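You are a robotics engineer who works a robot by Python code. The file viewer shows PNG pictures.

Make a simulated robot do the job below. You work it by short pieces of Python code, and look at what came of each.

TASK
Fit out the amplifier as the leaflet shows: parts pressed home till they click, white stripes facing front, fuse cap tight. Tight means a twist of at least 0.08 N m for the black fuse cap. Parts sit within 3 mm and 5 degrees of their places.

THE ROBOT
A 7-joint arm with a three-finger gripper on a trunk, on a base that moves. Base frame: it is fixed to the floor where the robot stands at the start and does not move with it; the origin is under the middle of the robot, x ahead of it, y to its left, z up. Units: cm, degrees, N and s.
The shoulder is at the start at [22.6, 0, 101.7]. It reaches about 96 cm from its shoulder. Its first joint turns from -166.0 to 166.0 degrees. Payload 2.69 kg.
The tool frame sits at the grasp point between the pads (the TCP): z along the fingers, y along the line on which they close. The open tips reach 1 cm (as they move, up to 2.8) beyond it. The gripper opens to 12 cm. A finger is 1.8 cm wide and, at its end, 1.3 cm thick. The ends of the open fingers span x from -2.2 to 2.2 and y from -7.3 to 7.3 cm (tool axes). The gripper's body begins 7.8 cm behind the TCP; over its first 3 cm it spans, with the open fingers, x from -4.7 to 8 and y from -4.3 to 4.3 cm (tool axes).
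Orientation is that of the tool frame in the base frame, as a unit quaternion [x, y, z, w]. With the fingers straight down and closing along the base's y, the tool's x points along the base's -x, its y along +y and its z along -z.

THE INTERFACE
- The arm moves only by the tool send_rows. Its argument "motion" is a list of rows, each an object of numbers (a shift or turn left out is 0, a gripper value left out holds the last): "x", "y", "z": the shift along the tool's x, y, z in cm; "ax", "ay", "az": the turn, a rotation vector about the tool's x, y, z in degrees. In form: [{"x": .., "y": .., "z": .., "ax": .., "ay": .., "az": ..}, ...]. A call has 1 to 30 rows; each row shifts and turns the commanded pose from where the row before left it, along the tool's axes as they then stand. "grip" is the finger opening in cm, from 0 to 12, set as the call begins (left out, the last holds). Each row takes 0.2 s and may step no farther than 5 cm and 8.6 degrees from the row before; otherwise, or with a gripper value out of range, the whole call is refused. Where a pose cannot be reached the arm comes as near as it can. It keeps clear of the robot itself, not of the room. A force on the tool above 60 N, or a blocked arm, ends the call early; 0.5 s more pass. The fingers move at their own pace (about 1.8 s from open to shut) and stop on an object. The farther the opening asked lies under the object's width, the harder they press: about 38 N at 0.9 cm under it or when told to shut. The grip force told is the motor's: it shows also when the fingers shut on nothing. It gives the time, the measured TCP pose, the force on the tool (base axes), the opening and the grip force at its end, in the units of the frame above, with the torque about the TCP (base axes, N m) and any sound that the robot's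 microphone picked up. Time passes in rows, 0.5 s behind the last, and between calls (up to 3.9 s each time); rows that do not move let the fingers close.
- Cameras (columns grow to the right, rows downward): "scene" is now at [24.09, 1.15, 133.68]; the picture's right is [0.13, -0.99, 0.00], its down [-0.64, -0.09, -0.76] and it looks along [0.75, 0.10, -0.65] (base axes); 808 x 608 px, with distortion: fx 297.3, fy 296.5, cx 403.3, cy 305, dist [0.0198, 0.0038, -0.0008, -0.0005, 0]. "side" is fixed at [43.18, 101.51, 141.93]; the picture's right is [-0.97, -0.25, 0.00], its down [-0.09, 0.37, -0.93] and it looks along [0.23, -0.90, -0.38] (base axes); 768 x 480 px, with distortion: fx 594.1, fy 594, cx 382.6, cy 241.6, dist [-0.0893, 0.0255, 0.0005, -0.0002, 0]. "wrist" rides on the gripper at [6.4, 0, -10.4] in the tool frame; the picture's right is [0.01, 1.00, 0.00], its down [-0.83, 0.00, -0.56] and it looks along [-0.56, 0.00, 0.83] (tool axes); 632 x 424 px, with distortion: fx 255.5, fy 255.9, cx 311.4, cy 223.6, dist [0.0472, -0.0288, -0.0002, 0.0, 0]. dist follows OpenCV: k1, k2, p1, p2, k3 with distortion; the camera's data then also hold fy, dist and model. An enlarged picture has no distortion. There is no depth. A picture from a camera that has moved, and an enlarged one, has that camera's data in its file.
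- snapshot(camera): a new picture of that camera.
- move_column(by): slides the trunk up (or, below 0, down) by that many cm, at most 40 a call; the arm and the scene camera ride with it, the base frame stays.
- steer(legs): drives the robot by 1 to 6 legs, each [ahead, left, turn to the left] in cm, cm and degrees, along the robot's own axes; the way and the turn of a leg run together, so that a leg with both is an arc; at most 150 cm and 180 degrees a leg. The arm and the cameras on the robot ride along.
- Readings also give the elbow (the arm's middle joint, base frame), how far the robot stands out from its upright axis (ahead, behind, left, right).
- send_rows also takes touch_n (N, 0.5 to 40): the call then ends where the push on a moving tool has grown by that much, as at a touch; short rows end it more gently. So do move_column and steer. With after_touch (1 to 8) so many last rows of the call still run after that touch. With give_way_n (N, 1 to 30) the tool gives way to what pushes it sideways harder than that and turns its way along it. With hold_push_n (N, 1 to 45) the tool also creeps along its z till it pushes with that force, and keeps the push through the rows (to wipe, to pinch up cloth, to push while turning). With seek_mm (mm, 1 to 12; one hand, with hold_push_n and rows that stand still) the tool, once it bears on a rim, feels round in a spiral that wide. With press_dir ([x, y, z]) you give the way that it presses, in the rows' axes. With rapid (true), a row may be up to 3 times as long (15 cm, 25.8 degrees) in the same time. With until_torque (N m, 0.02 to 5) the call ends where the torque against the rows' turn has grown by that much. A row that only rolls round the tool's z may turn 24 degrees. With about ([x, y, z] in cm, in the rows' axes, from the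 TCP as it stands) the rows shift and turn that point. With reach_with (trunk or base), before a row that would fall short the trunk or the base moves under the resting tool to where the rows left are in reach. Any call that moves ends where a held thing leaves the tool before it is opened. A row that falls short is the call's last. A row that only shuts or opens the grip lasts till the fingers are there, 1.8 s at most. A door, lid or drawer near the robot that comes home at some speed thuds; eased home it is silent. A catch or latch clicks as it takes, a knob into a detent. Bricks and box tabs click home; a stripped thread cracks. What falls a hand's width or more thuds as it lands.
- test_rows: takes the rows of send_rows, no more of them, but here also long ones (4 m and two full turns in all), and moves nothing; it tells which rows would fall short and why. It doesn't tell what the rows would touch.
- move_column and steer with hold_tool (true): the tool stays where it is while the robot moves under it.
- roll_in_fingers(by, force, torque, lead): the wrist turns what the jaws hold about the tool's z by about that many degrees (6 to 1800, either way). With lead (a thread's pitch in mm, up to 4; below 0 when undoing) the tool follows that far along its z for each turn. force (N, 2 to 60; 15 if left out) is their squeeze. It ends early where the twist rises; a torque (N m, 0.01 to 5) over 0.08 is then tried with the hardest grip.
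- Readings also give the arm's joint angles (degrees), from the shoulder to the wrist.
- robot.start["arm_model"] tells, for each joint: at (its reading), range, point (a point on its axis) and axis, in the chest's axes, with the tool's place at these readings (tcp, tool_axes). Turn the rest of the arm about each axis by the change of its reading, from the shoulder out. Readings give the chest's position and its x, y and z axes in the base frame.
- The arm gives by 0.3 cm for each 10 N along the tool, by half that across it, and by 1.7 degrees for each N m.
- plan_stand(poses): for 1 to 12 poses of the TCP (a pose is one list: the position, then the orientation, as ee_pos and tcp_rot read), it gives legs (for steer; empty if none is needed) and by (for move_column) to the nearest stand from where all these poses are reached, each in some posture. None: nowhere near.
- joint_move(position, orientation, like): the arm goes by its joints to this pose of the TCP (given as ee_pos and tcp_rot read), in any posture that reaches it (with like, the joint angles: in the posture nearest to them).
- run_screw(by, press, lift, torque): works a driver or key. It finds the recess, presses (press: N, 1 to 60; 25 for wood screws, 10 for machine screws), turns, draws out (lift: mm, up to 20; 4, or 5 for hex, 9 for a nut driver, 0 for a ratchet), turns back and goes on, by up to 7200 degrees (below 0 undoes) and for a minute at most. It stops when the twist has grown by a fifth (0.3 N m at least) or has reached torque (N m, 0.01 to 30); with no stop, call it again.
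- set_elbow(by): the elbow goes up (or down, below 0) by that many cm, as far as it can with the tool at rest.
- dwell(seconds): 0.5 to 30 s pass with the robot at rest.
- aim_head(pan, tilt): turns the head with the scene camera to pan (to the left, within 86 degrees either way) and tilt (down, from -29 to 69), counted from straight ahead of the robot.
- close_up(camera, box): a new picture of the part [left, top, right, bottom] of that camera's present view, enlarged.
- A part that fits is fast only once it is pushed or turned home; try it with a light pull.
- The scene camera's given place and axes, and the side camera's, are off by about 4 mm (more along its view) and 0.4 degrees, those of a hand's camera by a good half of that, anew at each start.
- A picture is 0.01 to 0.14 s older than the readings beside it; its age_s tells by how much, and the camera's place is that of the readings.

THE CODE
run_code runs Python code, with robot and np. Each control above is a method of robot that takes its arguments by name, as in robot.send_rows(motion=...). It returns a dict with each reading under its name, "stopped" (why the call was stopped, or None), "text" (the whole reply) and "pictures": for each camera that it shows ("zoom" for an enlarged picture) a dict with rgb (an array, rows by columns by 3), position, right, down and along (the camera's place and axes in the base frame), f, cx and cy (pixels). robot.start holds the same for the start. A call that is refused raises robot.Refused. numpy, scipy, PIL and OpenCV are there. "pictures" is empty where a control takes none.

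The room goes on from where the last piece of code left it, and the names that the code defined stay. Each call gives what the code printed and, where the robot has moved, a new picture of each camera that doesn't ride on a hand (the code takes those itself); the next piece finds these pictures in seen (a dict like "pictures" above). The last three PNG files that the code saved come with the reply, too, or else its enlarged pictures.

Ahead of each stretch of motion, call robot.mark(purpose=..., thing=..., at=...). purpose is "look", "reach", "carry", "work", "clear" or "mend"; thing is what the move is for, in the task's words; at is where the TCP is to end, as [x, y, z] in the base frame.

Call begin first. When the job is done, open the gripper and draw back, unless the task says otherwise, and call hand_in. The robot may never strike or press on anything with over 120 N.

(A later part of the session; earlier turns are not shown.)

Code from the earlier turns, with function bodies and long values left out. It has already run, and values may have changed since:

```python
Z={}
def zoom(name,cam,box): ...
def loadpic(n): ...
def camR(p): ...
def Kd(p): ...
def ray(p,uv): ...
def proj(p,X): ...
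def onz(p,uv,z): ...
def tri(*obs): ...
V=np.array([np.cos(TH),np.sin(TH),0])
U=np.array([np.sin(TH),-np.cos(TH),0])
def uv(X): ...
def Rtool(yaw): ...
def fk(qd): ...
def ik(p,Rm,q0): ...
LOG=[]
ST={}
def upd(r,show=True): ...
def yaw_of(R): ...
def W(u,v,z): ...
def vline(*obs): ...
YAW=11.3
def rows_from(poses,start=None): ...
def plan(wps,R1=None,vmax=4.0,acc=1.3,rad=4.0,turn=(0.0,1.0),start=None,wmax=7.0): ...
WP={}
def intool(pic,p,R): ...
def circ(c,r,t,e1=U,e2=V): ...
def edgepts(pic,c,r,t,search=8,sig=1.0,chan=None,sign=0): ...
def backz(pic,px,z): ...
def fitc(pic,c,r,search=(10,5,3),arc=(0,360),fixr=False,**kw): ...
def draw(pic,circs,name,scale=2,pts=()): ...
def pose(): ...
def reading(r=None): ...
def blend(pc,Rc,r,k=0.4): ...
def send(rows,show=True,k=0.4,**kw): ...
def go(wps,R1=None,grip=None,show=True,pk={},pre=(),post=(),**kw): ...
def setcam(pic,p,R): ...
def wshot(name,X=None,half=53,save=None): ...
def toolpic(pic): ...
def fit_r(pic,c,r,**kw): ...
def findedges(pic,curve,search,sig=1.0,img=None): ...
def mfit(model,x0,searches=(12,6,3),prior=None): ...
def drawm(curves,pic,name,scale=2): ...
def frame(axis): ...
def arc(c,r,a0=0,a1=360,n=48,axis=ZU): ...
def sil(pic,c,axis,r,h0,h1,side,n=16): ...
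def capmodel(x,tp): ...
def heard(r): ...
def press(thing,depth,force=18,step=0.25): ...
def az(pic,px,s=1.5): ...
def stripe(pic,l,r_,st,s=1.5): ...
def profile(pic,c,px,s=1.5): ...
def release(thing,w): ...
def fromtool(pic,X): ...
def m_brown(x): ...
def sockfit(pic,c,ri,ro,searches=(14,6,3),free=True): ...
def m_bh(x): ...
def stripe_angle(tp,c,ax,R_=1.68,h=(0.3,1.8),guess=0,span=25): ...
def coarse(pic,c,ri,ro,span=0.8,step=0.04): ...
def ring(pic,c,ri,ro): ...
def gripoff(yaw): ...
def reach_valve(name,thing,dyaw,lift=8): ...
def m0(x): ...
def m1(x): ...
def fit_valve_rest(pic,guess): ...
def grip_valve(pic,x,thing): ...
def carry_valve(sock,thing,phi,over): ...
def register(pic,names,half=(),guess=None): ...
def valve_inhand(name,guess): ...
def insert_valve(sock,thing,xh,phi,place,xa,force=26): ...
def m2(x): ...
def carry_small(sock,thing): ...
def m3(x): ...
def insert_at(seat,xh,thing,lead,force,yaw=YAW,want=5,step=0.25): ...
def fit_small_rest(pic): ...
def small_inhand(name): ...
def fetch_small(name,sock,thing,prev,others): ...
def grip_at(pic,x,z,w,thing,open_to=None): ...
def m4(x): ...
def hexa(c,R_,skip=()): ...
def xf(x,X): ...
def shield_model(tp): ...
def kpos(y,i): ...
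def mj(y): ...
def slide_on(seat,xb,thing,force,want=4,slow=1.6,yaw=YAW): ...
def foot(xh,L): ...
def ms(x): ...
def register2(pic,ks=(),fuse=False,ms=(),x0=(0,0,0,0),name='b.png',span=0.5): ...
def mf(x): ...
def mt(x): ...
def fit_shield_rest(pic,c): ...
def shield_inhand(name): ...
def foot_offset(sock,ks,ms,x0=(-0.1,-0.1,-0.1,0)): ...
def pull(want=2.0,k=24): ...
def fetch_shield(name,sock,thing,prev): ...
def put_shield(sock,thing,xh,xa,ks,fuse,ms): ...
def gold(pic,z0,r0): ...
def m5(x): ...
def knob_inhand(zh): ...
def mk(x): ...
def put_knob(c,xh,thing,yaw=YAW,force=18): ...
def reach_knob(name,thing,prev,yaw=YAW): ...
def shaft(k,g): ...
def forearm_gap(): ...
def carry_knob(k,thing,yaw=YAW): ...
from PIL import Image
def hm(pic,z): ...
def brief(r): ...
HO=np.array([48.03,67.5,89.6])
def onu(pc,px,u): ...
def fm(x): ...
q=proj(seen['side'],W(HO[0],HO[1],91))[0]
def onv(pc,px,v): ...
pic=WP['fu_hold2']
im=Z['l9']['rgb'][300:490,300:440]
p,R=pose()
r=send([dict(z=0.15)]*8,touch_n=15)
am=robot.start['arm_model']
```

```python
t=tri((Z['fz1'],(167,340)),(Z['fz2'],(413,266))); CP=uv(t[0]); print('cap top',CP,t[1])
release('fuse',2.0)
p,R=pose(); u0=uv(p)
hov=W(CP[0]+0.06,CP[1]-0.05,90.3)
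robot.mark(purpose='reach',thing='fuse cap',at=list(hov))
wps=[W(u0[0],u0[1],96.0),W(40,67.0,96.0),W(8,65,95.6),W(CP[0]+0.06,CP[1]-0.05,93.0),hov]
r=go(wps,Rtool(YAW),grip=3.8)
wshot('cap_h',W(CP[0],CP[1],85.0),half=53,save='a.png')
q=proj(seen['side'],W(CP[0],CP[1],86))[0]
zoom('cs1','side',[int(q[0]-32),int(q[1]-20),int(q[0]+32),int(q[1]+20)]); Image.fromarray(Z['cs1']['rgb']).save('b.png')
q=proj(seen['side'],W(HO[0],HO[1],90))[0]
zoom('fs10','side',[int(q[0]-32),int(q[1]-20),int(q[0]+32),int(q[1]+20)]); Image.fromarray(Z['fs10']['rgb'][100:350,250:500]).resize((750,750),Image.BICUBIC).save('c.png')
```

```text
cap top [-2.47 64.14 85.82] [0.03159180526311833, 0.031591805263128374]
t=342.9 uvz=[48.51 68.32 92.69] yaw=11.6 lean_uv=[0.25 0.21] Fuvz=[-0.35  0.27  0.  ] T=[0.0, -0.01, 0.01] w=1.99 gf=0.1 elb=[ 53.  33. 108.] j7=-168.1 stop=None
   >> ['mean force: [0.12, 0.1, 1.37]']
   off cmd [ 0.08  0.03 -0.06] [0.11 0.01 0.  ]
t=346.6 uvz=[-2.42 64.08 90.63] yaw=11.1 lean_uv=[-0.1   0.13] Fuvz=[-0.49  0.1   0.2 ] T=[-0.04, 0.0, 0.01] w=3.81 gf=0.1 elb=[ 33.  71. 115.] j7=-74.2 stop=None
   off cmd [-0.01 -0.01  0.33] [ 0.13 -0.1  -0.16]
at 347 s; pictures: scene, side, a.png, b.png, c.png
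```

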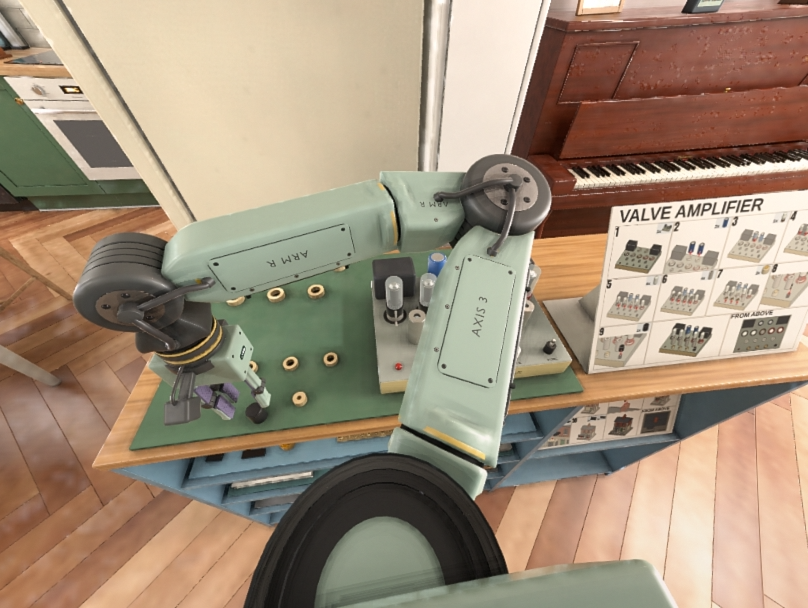

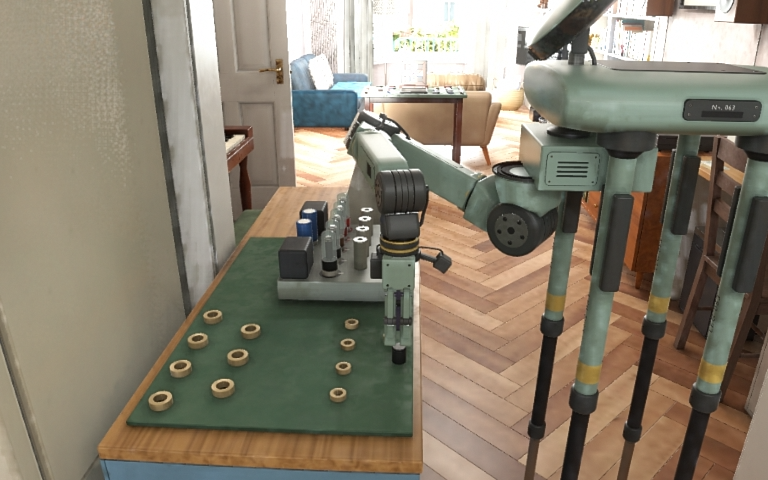

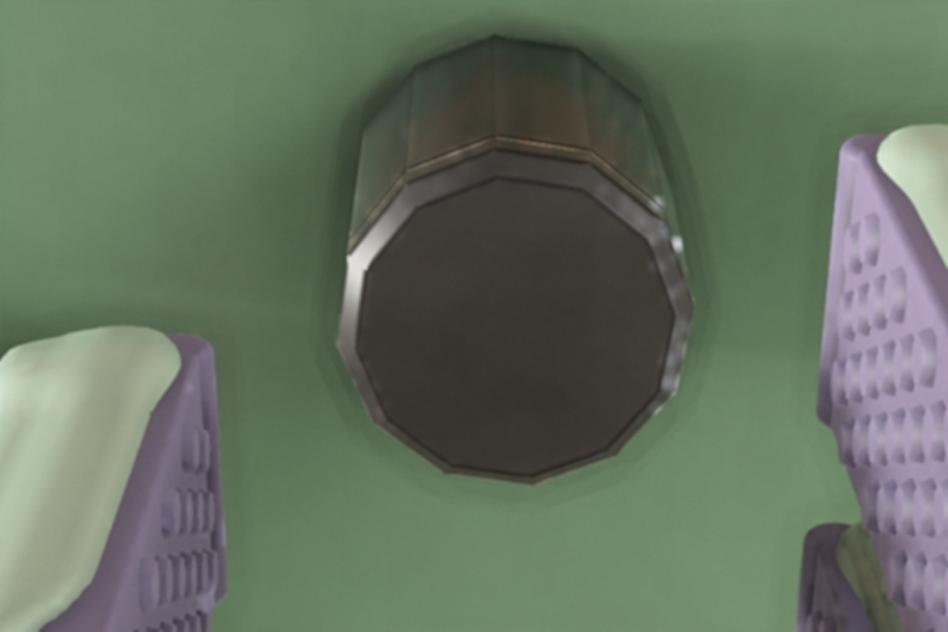

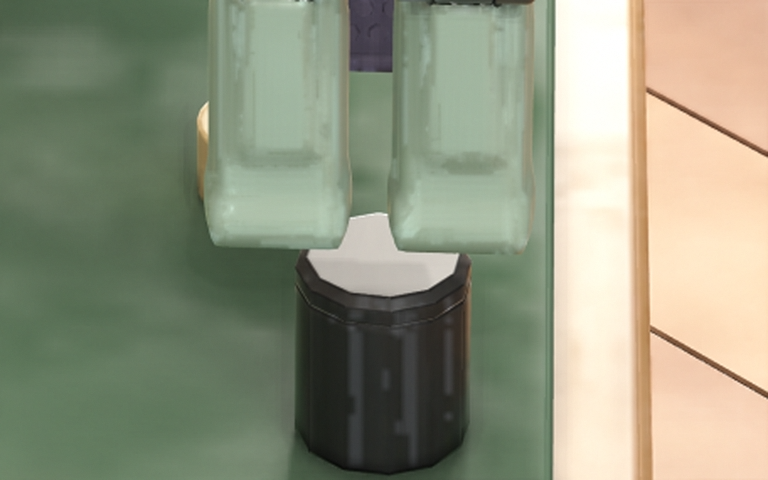

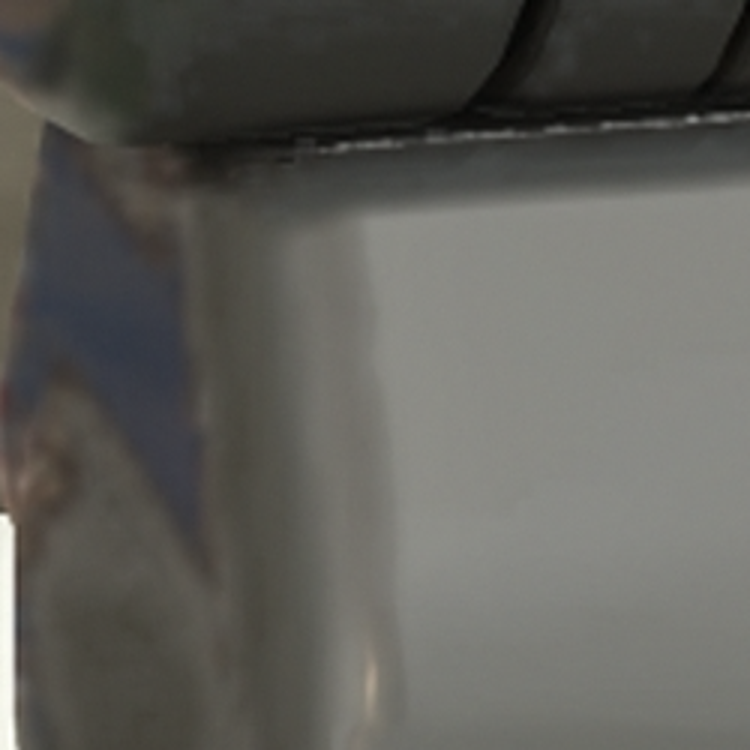

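```python
q=proj(seen['scene'],W(HO[0],HO[1],90))[0]
zoom('fz5','scene',[int(q[0]-30),int(q[1]-22),int(q[0]+30),int(q[1]+23)]); Image.fromarray(Z['fz5']['rgb']).save('c.png')
zoom('l10','scene',[655,312,725,365]); Image.fromarray(Z['l10']['rgb']).save('b.png')
pic=WP['cap_h']; p,R=pose(); print(uv(p), uv(reading()[0]))
def poly(c,r,ph,n=12,i0=0,i1=12,m=5):
    out=[]
    for i in range(i0,i1):
        a0=np.radians(ph+360/n*i); a1=np.radians(ph+360/n*(i+1))
        A=c+r*(np.cos(a0)*U+np.sin(a0)*V); B=c+r*(np.cos(a1)*U+np.sin(a1)*V)
        out.append(np.array([A+(B-A)*t_ for t_ in np.linspace(0.15,0.85,m)]))
    return out
top=np.array([(498,177),(581,189),(646,238),(673,312),(660,392),(605,452),(525,477),(444,462),(380,412),(356,342),(366,272),(416,210)])/1.5
for z_ in (85.7,85.85):
    P=np.array([uv(onz(pic,t_,z_)) for t_ in top]); print(z_,P.mean(0),np.round(np.linalg.norm(P-P.mean(0),axis=1),2), np.round(np.degrees(np.arctan2(*(P-P.mean(0))[:,1::-1].T))%30))
bot=np.array([(364,128),(413,70),(494,36),(579,48),(642,100)])/1.5
print(np.array([uv(onz(pic,t_,82.85)) for t_ in bot]))
sp=Z['cs1']
print('gap',onu(sp,(370.5,190),-2.42-2.6),'cap',onu(sp,(383,300),-2.47), onu(sp,(381.5,425),-2.47),'cap width',onu(sp,(295,320),-2.47)-onu(sp,(470,320),-2.47))
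```

```text
[-2.42 64.08 90.43] [-2.42 64.08 90.63]
85.7 [-2.68 63.94 85.7 ] [1.11 1.12 1.13 1.13 1.15 1.15 1.14 1.12 1.13 1.1  1.1  1.1 ] [6. 6. 7. 7. 7. 6. 5. 4. 3. 5. 7. 7.]
85.85 [-2.68 63.87 85.85] [1.1  1.1  1.12 1.12 1.14 1.14 1.12 1.11 1.12 1.09 1.09 1.09] [6. 6. 7. 7. 7. 6. 5. 4. 3. 5. 7. 7.]
[[-1.53 63.42 82.85]
 [-1.93 62.96 82.85]
 [-2.56 62.69 82.85]
 [-3.22 62.78 82.85]
 [-3.73 63.19 82.85]]
gap [-5.02 64.3  88.48] cap [-2.47 64.16 85.03] [-2.47 64.16 82.87] cap width [ 0.    2.57 -0.09]
at 347 s; pictures: c.png, b.png
```

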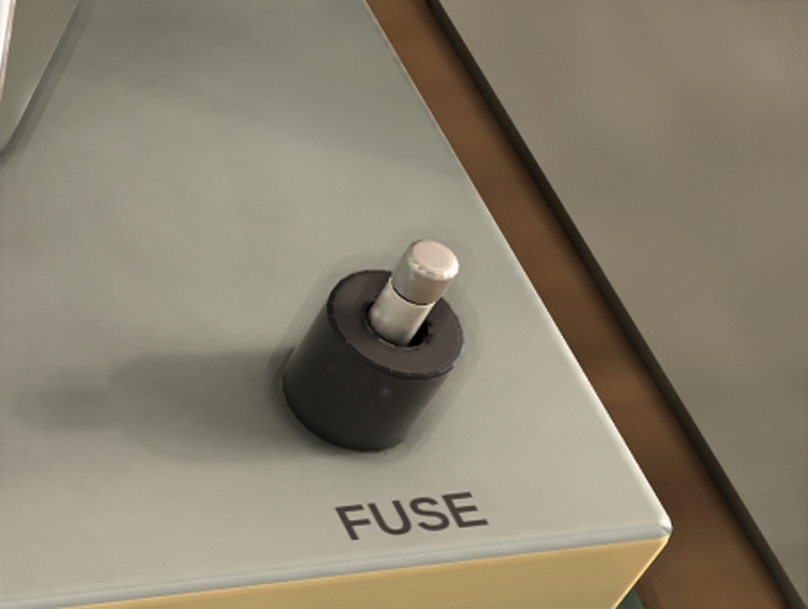

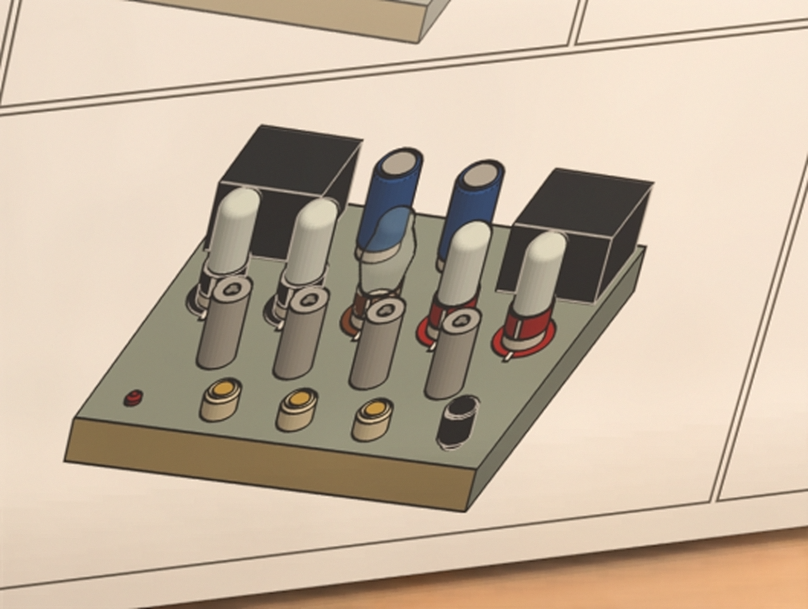

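```python
YC=YAW-9
tg=W(-2.40,63.92,86.85)
robot.mark(purpose='reach',thing='fuse cap',at=list(tg))
r=go([tg],Rtool(YC),pk=dict(vmax=6))
r=send([{}],grip=1.5)
wshot('cap_g',W(-2.68,63.95,84.8),half=53,save='a.png')
q=proj(seen['side'],W(CP[0],CP[1],85.5))[0]
zoom('cs2','side',[int(q[0]-32),int(q[1]-20),int(q[0]+32),int(q[1]+20)]); Image.fromarray(Z['cs2']['rgb']).save('b.png')
```

```text
t=347.7 uvz=[-2.54 64.02 86.85] yaw=2.1 lean_uv=[-0.27 -0.18] Fuvz=[ 0.2  -0.04  0.3 ] T=[0.0, 0.01, -0.01] w=3.81 gf=0.2 elb=[ 33.  71. 114.] j7=-64.5 stop=None
   off cmd [-0.14  0.1   0.  ] [ 0.22  0.23 -0.24]
t=348.6 uvz=[-2.54 64.02 86.83] yaw=2.1 lean_uv=[-0.27 -0.18] Fuvz=[ 0.18 -0.14  0.6 ] T=[0.0, 0.0, 0.01] w=2.43 gf=33.4 elb=[ 33.  71. 114.] j7=-64.5 stop=None
   >> ['mean force: [-0.05, -0.02, 0.05]']
   off cmd [-0.09  0.06 -0.02] [ 0.13  0.14 -0.14]
at 349 s; pictures: scene, side, a.png, b.png
```

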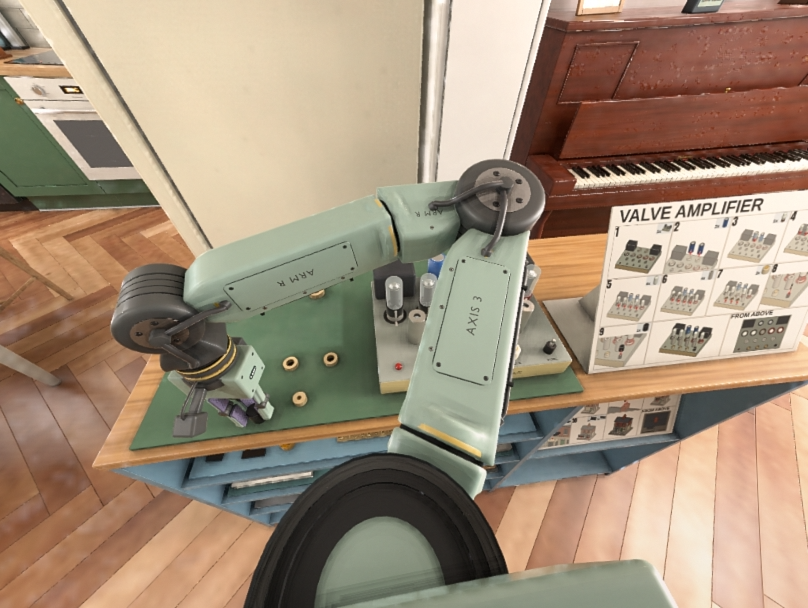

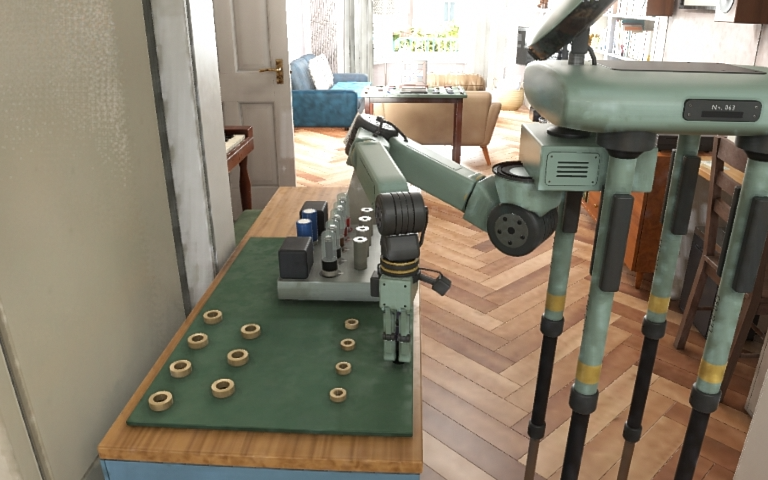

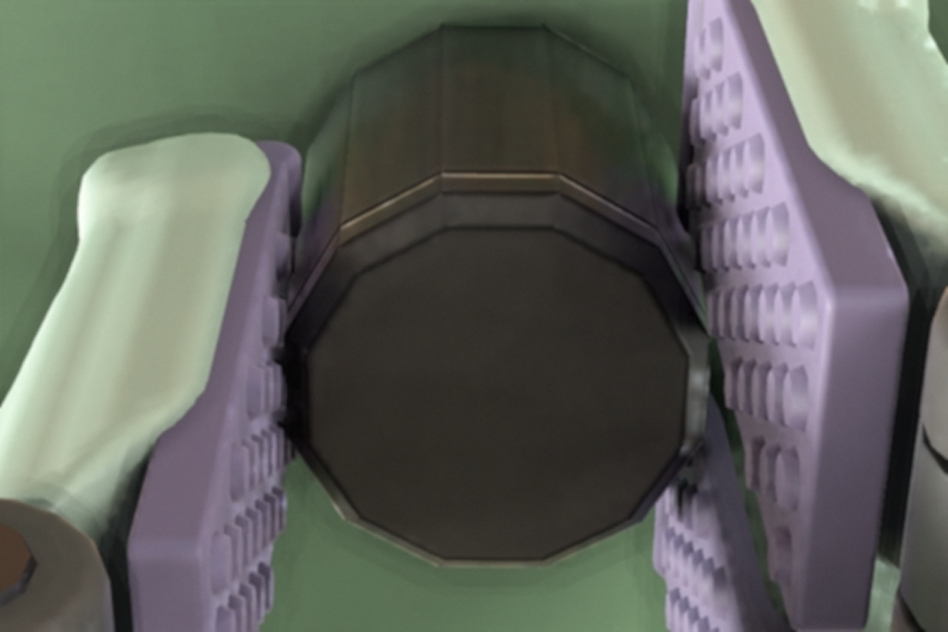

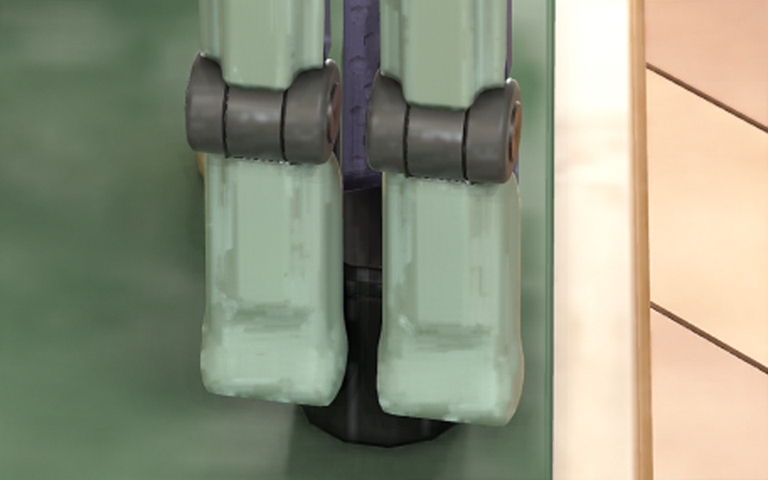

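```python
p,R=pose(); u0=uv(p)
hov=W(48.42,67.42,95.8)
robot.mark(purpose='carry',thing='fuse cap',at=list(hov))
wps=[W(u0[0],u0[1],92.0),W(12,66.0,96.8),W(44,67.3,97.0),hov]
r=go(wps,Rtool(YAW-1))
wshot('cap_hold',W(48.1,67.45,91.5),half=60,save='a.png')
q=proj(seen['side'],W(HO[0],HO[1],91))[0]
zoom('cs3','side',[int(q[0]-32),int(q[1]-20),int(q[0]+32),int(q[1]+20)]); Image.fromarray(Z['cs3']['rgb'][100:400,230:530]).resize((900,900),Image.BICUBIC).save('b.png')
q=proj(seen['scene'],W(HO[0],HO[1],91))[0]
zoom('cz3','scene',[int(q[0]-30),int(q[1]-22),int(q[0]+30),int(q[1]+23)]); Image.fromarray(Z['cz3']['rgb']).save('c.png')
```

```text
t=352.6 uvz=[48.53 67.5  95.92] yaw=10.2 lean_uv=[ 0.32 -0.26] Fuvz=[-0.18  0.65  0.8 ] T=[-0.02, 0.01, 0.01] w=2.43 gf=32.5 elb=[ 52.  33. 110.] j7=-167.4 stop=None
   off cmd [0.11 0.08 0.12] [-0.36  0.2  -0.09]
at 353 s; pictures: scene, side, a.png, b.png, c.png
```

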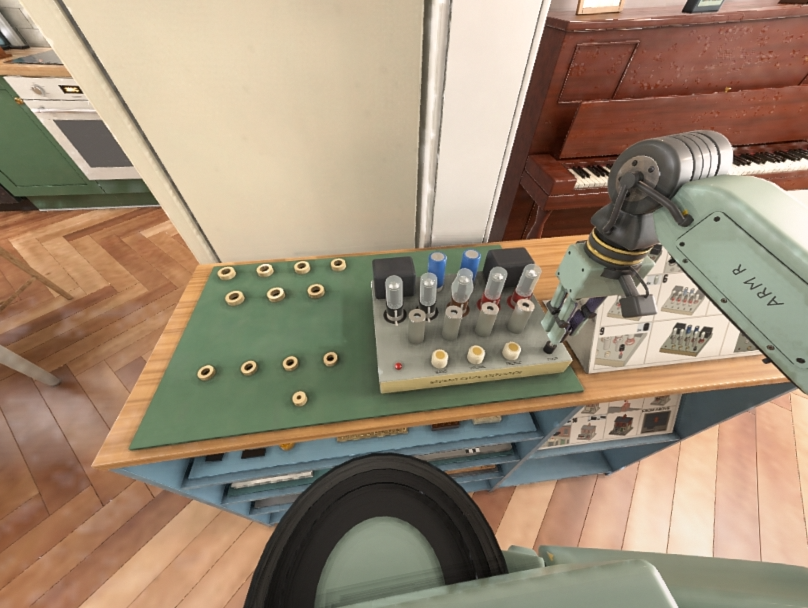

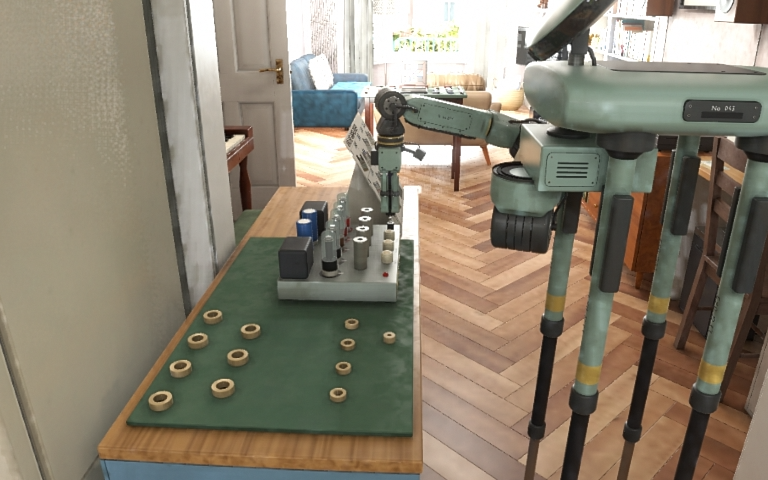

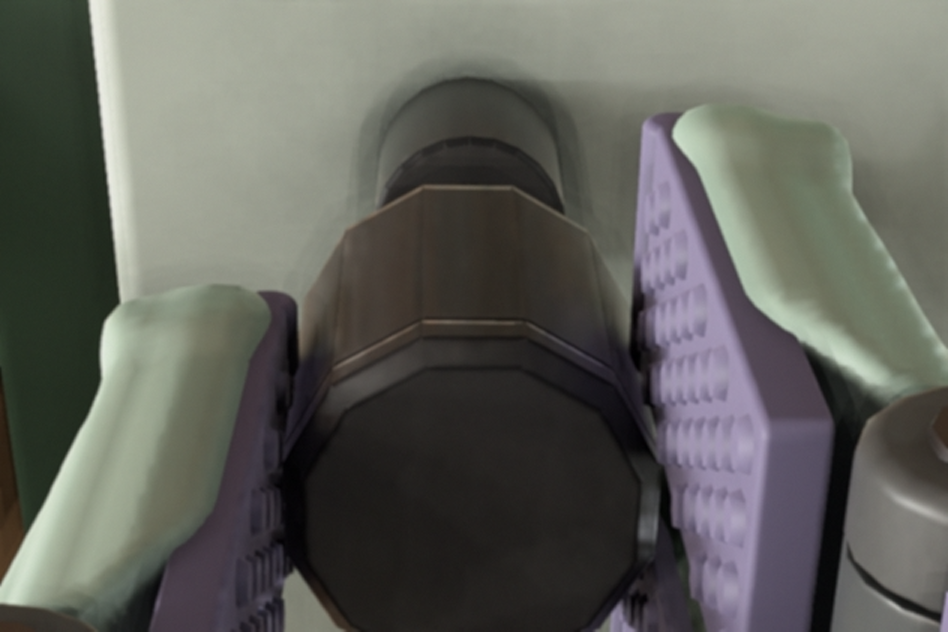

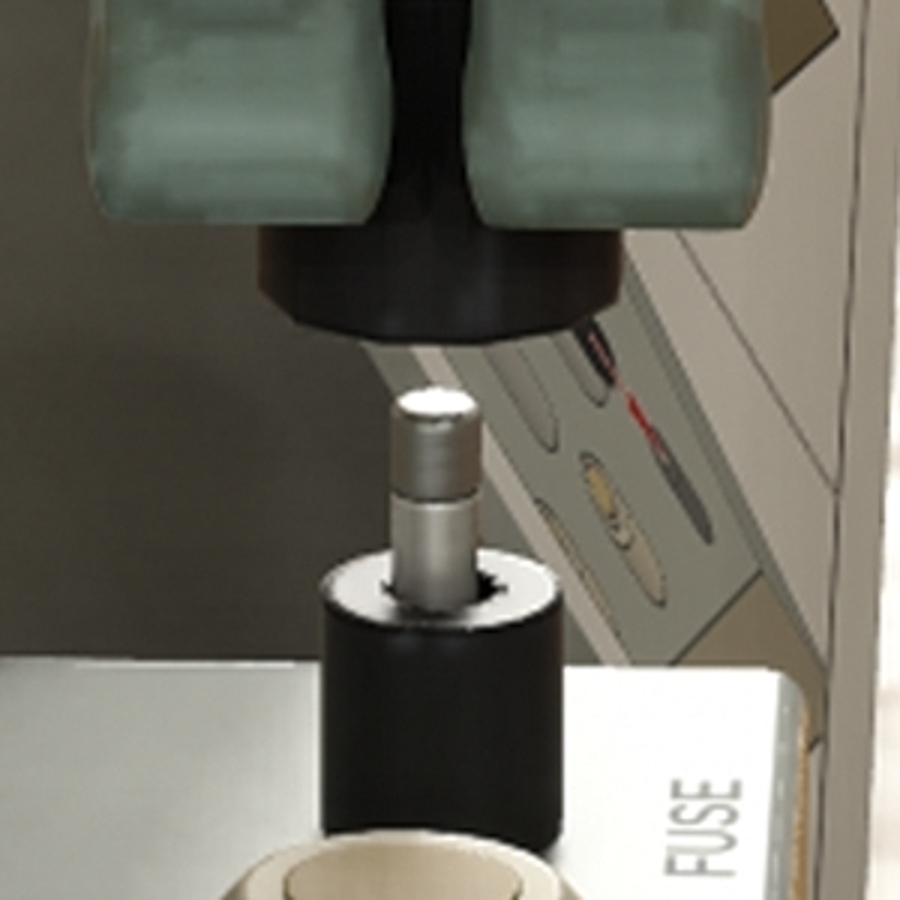

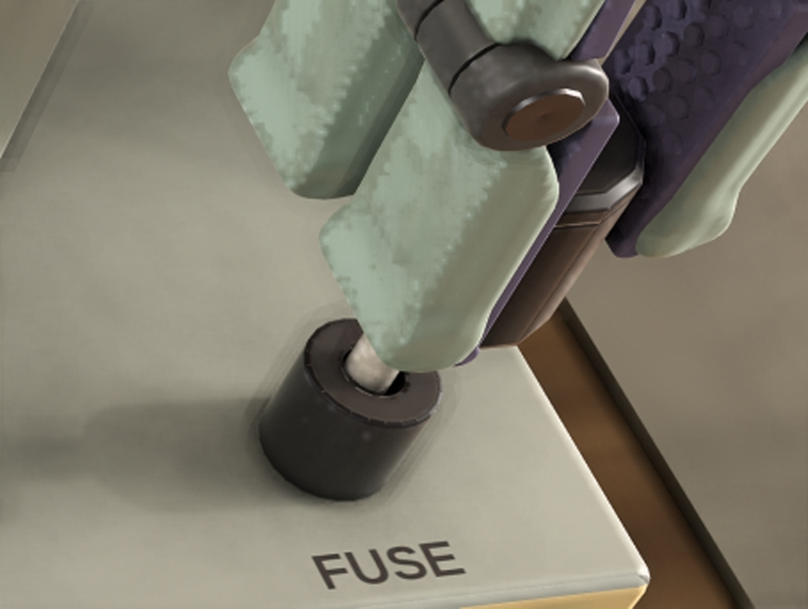

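```python
p,R=pose(); u0=uv(p); print(u0)
robot.mark(purpose='carry',thing='fuse cap',at=list(W(u0[0],u0[1],92.8)))
dz=[0.3,0.8,1.3,1.7,2.0,2.2,2.4,2.6,2.8,3.0,3.2,3.4,3.6,3.8]
pts=[W(u0[0]-0.02,u0[1]-0.06,u0[2]-z_) for z_ in dz]
r=send(rows_from([(q_,R) for q_ in pts]),touch_n=3)
def capviews(n):
    wshot('cap_'+n,W(48.1,67.45,90.3),half=60,save='a.png')
    q=proj(seen['side'],W(HO[0],HO[1],90.3))[0]
    zoom('cs_'+n,'side',[int(q[0]-32),int(q[1]-20),int(q[0]+32),int(q[1]+20)]); Image.fromarray(Z['cs_'+n]['rgb'][80:380,230:530]).resize((900,900),Image.BICUBIC).save('b.png')
    q=proj(seen['scene'],W(HO[0],HO[1],90))[0]
    zoom('cz_'+n,'scene',[int(q[0]-30),int(q[1]-22),int(q[0]+30),int(q[1]+23)]); Image.fromarray(Z['cz_'+n]['rgb']).save('c.png')
capviews('on')
```

```text
[48.46 67.45 95.85]
t=355.4 uvz=[48.45 67.54 93.1 ] yaw=10.2 lean_uv=[ 0.09 -0.24] Fuvz=[-0.43  0.39  0.2 ] T=[0.06, -0.01, 0.01] w=2.43 gf=32.6 elb=[ 52.  33. 108.] j7=-167.0 stop=stopped in row 11: the force on the tool changed by as much as was asked; the commanded pose now lies on the row's line, as far along as the tool got
   >> ["stopped in row 11: the force on the tool changed by as much as was asked; the commanded pose now lies on the row's line, as far along as the tool got"]
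   off cmd [0.01 0.15 1.05] [ 0.01  0.14 -0.05]
at 355 s; pictures: scene, side, a.png, b.png, c.png
```

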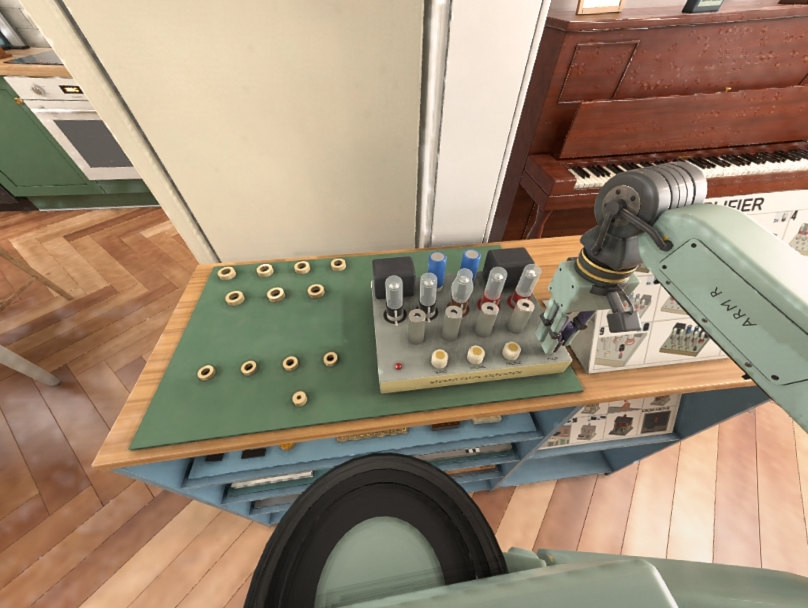

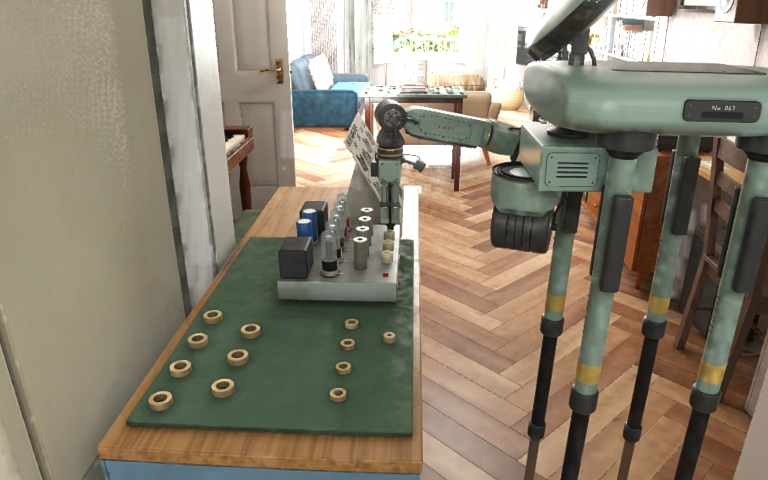

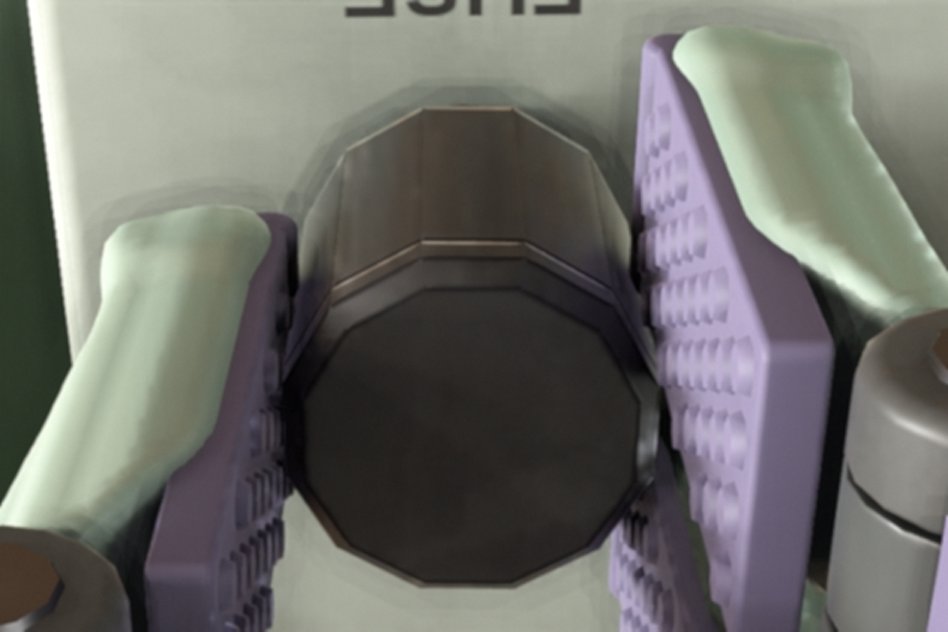

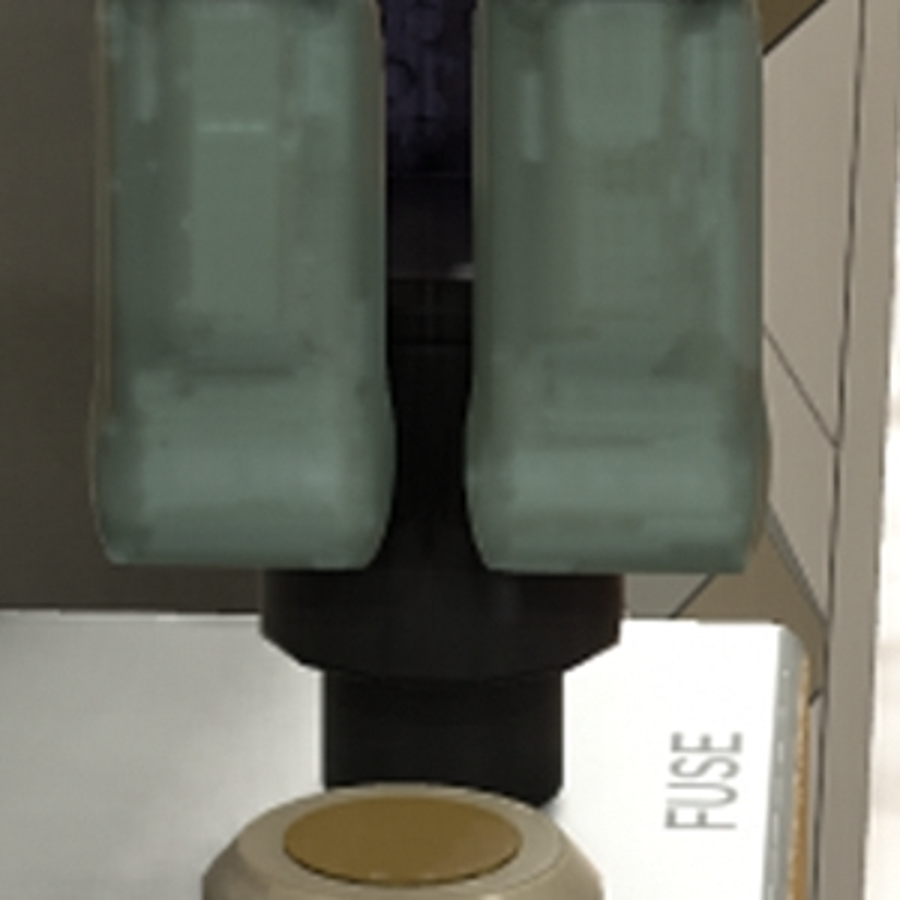

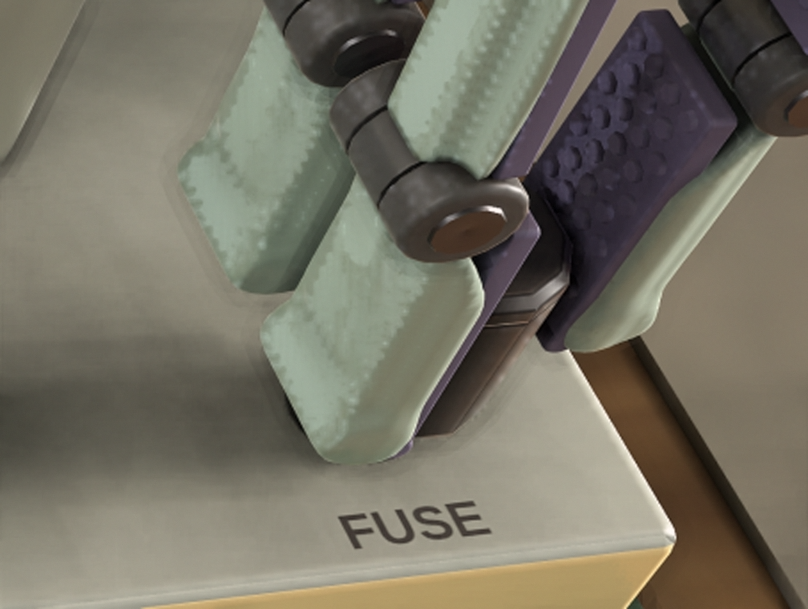

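```python
p,R=pose()
robot.mark(purpose='work',thing='fuse cap',at=list(p-[0,0,0.3]))
r=send([dict(az=4),dict(az=8)]+[dict(az=10)]*15,hold_push_n=4,until_torque=0.07)
print([l for l in r['text'].split('\n') if l.startswith(('joints allow','joint angles'))])
capviews('t1')
```

```text
t=359.4 uvz=[48.39 67.39 93.01] yaw=-152.0 lean_uv=[0.22 0.13] Fuvz=[-0.86 -0.24  3.3 ] T=[0.0, -0.01, 0.0] w=2.43 gf=32.6 elb=[ 50.  31. 116.] j7=-9.3 stop=None
   off cmd [-0.06 -0.15 -0.09] [-0.06 -0.39 -0.2 ]
['joint angles: [112.5, 111.6, -79.2, 117.4, -66.2, 89.2, -9.3]', "joints allow a turn about the tool's z of: [0.0, -170.0]"]
at 359 s; pictures: scene, side, a.png, b.png, c.png
```

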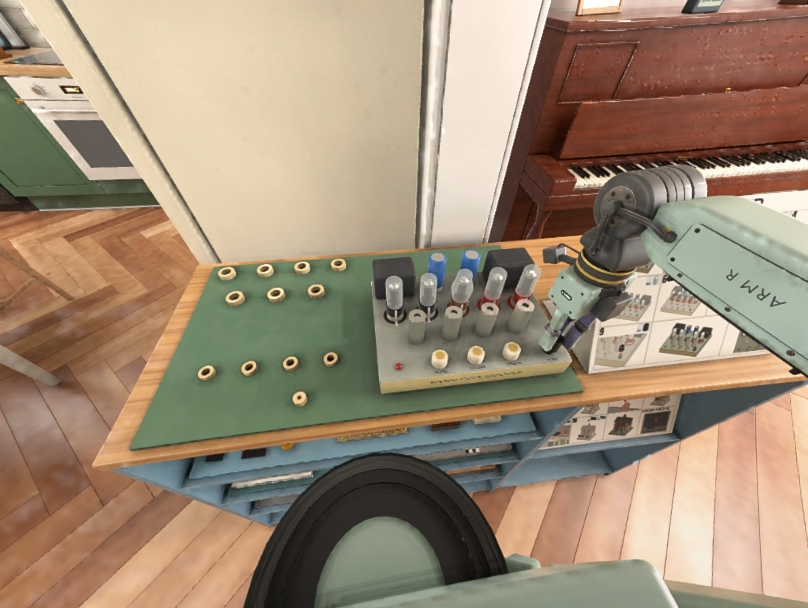

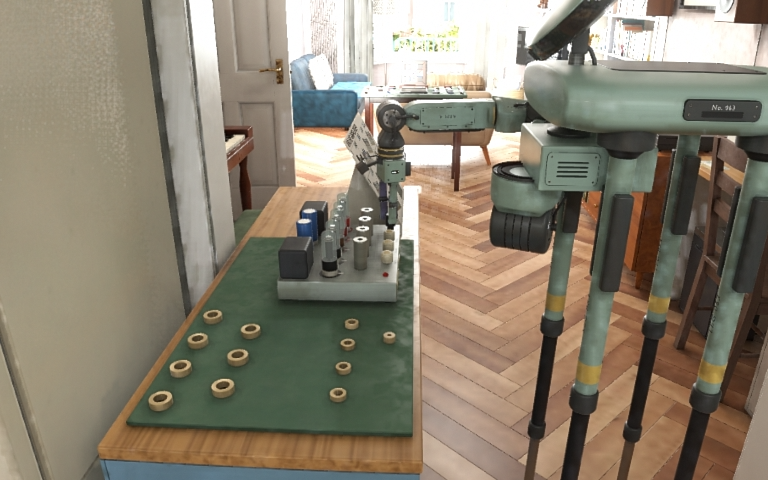

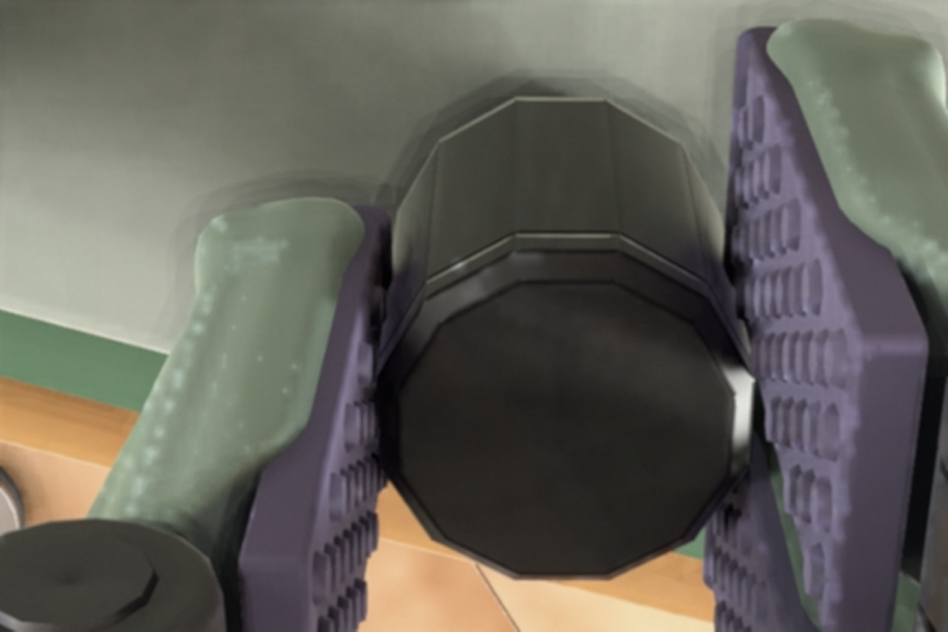

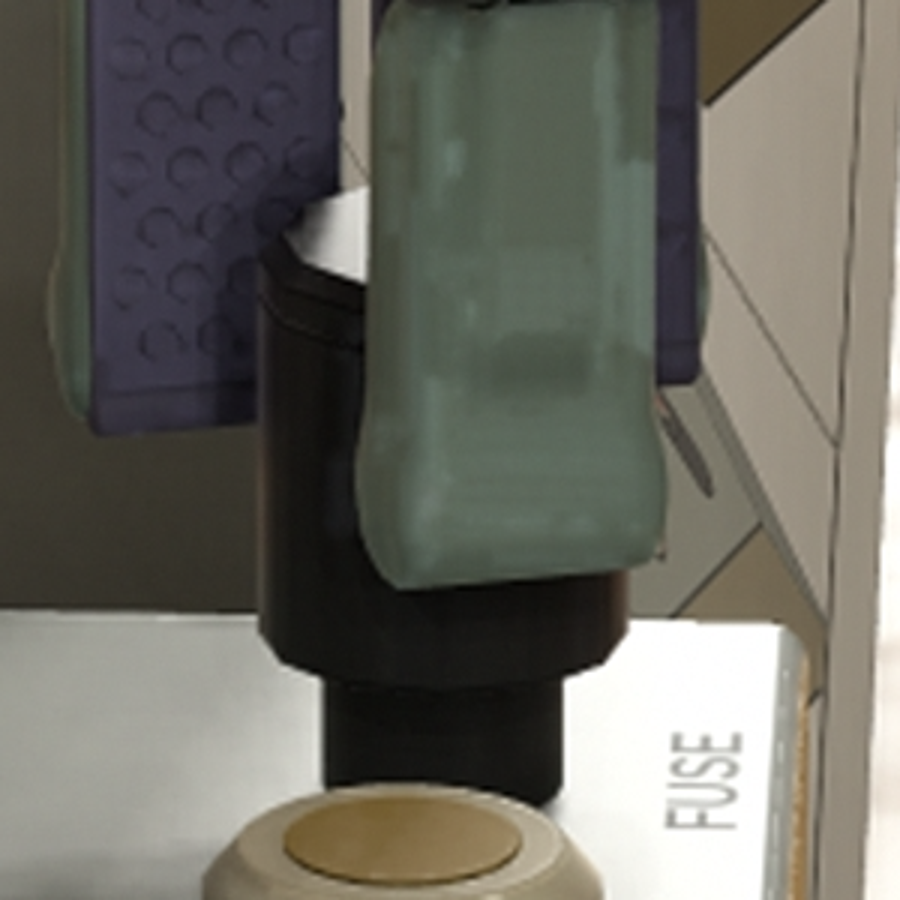

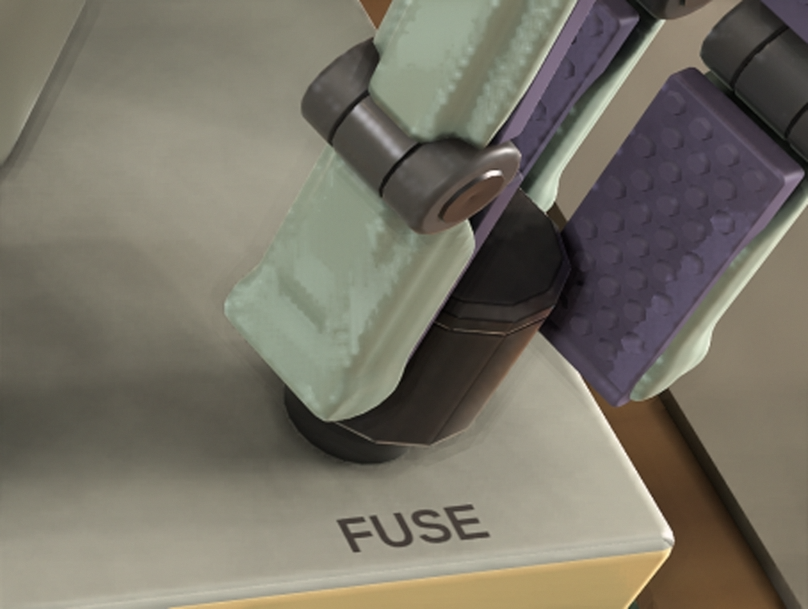

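```python
for a_ in (10,30,60,100,150,175):
    n=int(np.ceil(a_/6)); t=robot.test_rows(motion=[dict(az=a_/n)]*n); print(a_, t['text'][:600])
print(ST['trunk travel left (down, up)'],ST['stands out'])
q=proj(seen['side'],pose()[0]+[0,0,14])[0]
zoom('w_sd','side',[int(q[0]-70),int(q[1]-60),int(q[0]+122),int(q[1]+60)]); Image.fromarray(Z['w_sd']['rgb']).save('a.png')
zoom('w_sc','scene',[520,160,760,340]); Image.fromarray(Z['w_sc']['rgb']).save('b.png')
```

```text
10 every row is in reach
30 every row is in reach
60 every row is in reach
100 every row is in reach
150 every row is in reach
175 every row is in reach
[-59.4, 1.9] [57.9, 30.6, 30.6, 39.6]
at 359 s; pictures: scene, side, a.png, b.png
```

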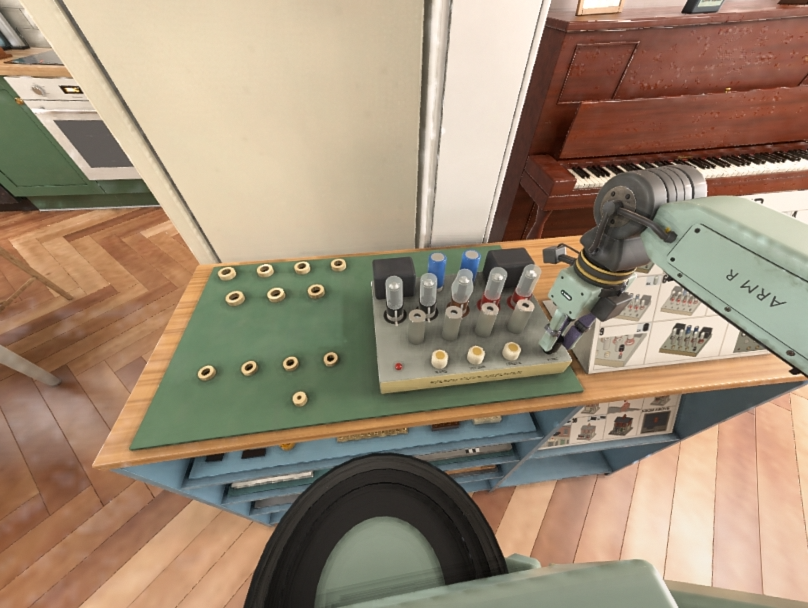

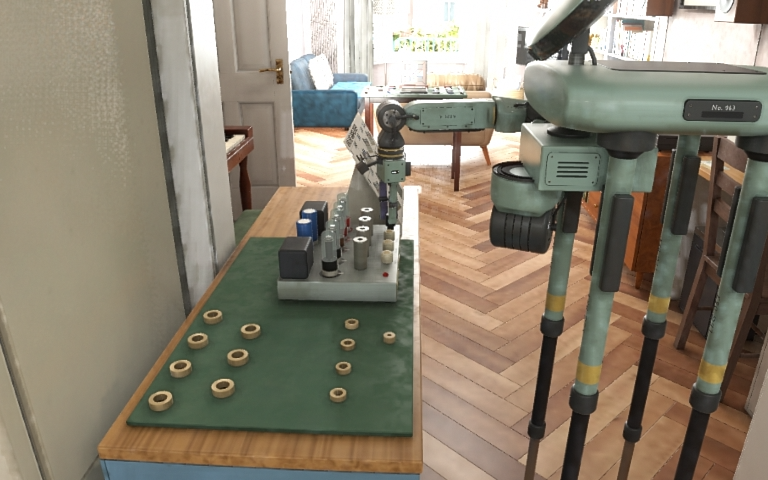

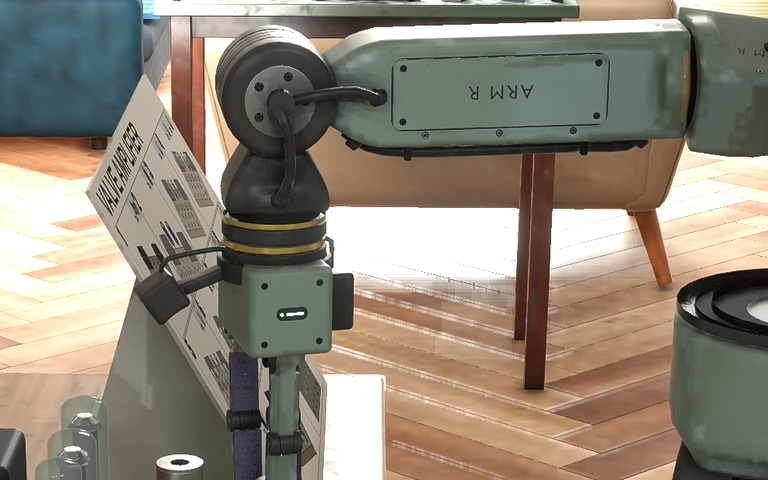

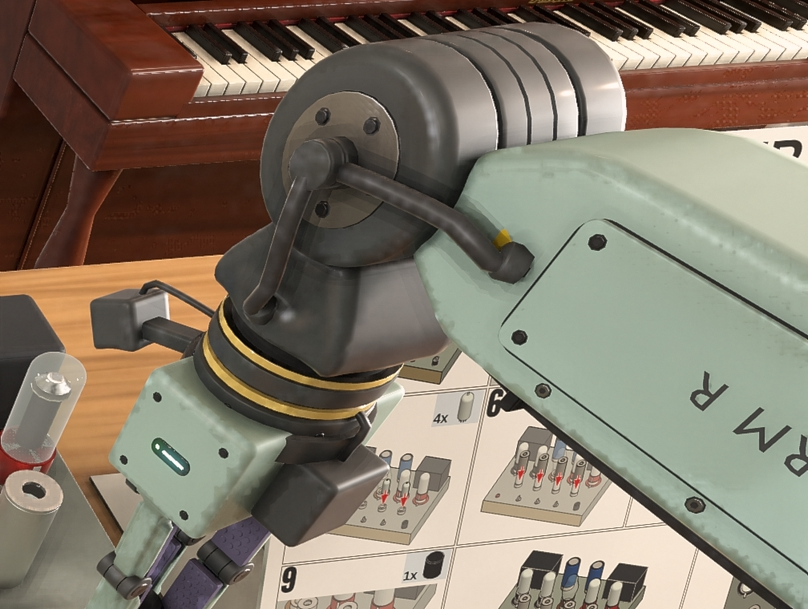

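```python
sc=seen['scene']
T1=tri((sc,(612,206)),(Z['w_sd'],(87,192))); print('top left',uv(T1[0]),T1[1])
Bl=onz(sc,(589,373),82.9); print('bottom left',uv(Bl))
print('edge pts on side', [onu(Z['w_sd'],px,uv(T1[0])[0]) for px in ((135,275),(180,345),(228,420))])
print('camera outer', onu(Z['w_sd'],(136,290),46.0), onu(Z['w_sd'],(163,324),46.0), 'axis',onu(Z['w_sd'],(275,235),48.4))
A_=uv(T1[0]);B_=uv(Bl)
for z_ in (98,100,101.5,103,105):
    e_=B_+(A_-B_)*(z_-B_[2])/(A_[2]-B_[2]); print(z_,e_,np.hypot(e_[0]-48.4,e_[1]-67.5))
```

```text
top left [ 56.79  80.11 108.2 ] [0.16179843550492182, 0.1617984355049082]
bottom left [56.52 64.65 82.9 ]
edge pts on side [array([ 56.79,  77.19, 102.95]), array([56.79, 74.31, 98.29]), array([56.79, 71.17, 93.18])]
camera outer [ 46.    76.05 104.87] [ 46.    74.45 102.77] axis [ 48.4   67.78 107.76]
98 [56.68 73.88 98.  ] 10.453498225635538
100 [ 56.7  75.1 100. ] 11.257095031503006
101.5 [ 56.72  76.02 101.5 ] 11.906645145737782
103 [ 56.73  76.94 103.  ] 12.589485330031216
105 [ 56.76  78.16 105.  ] 13.542987628874776
at 359 s; pictures: none, as the robot has not moved
```

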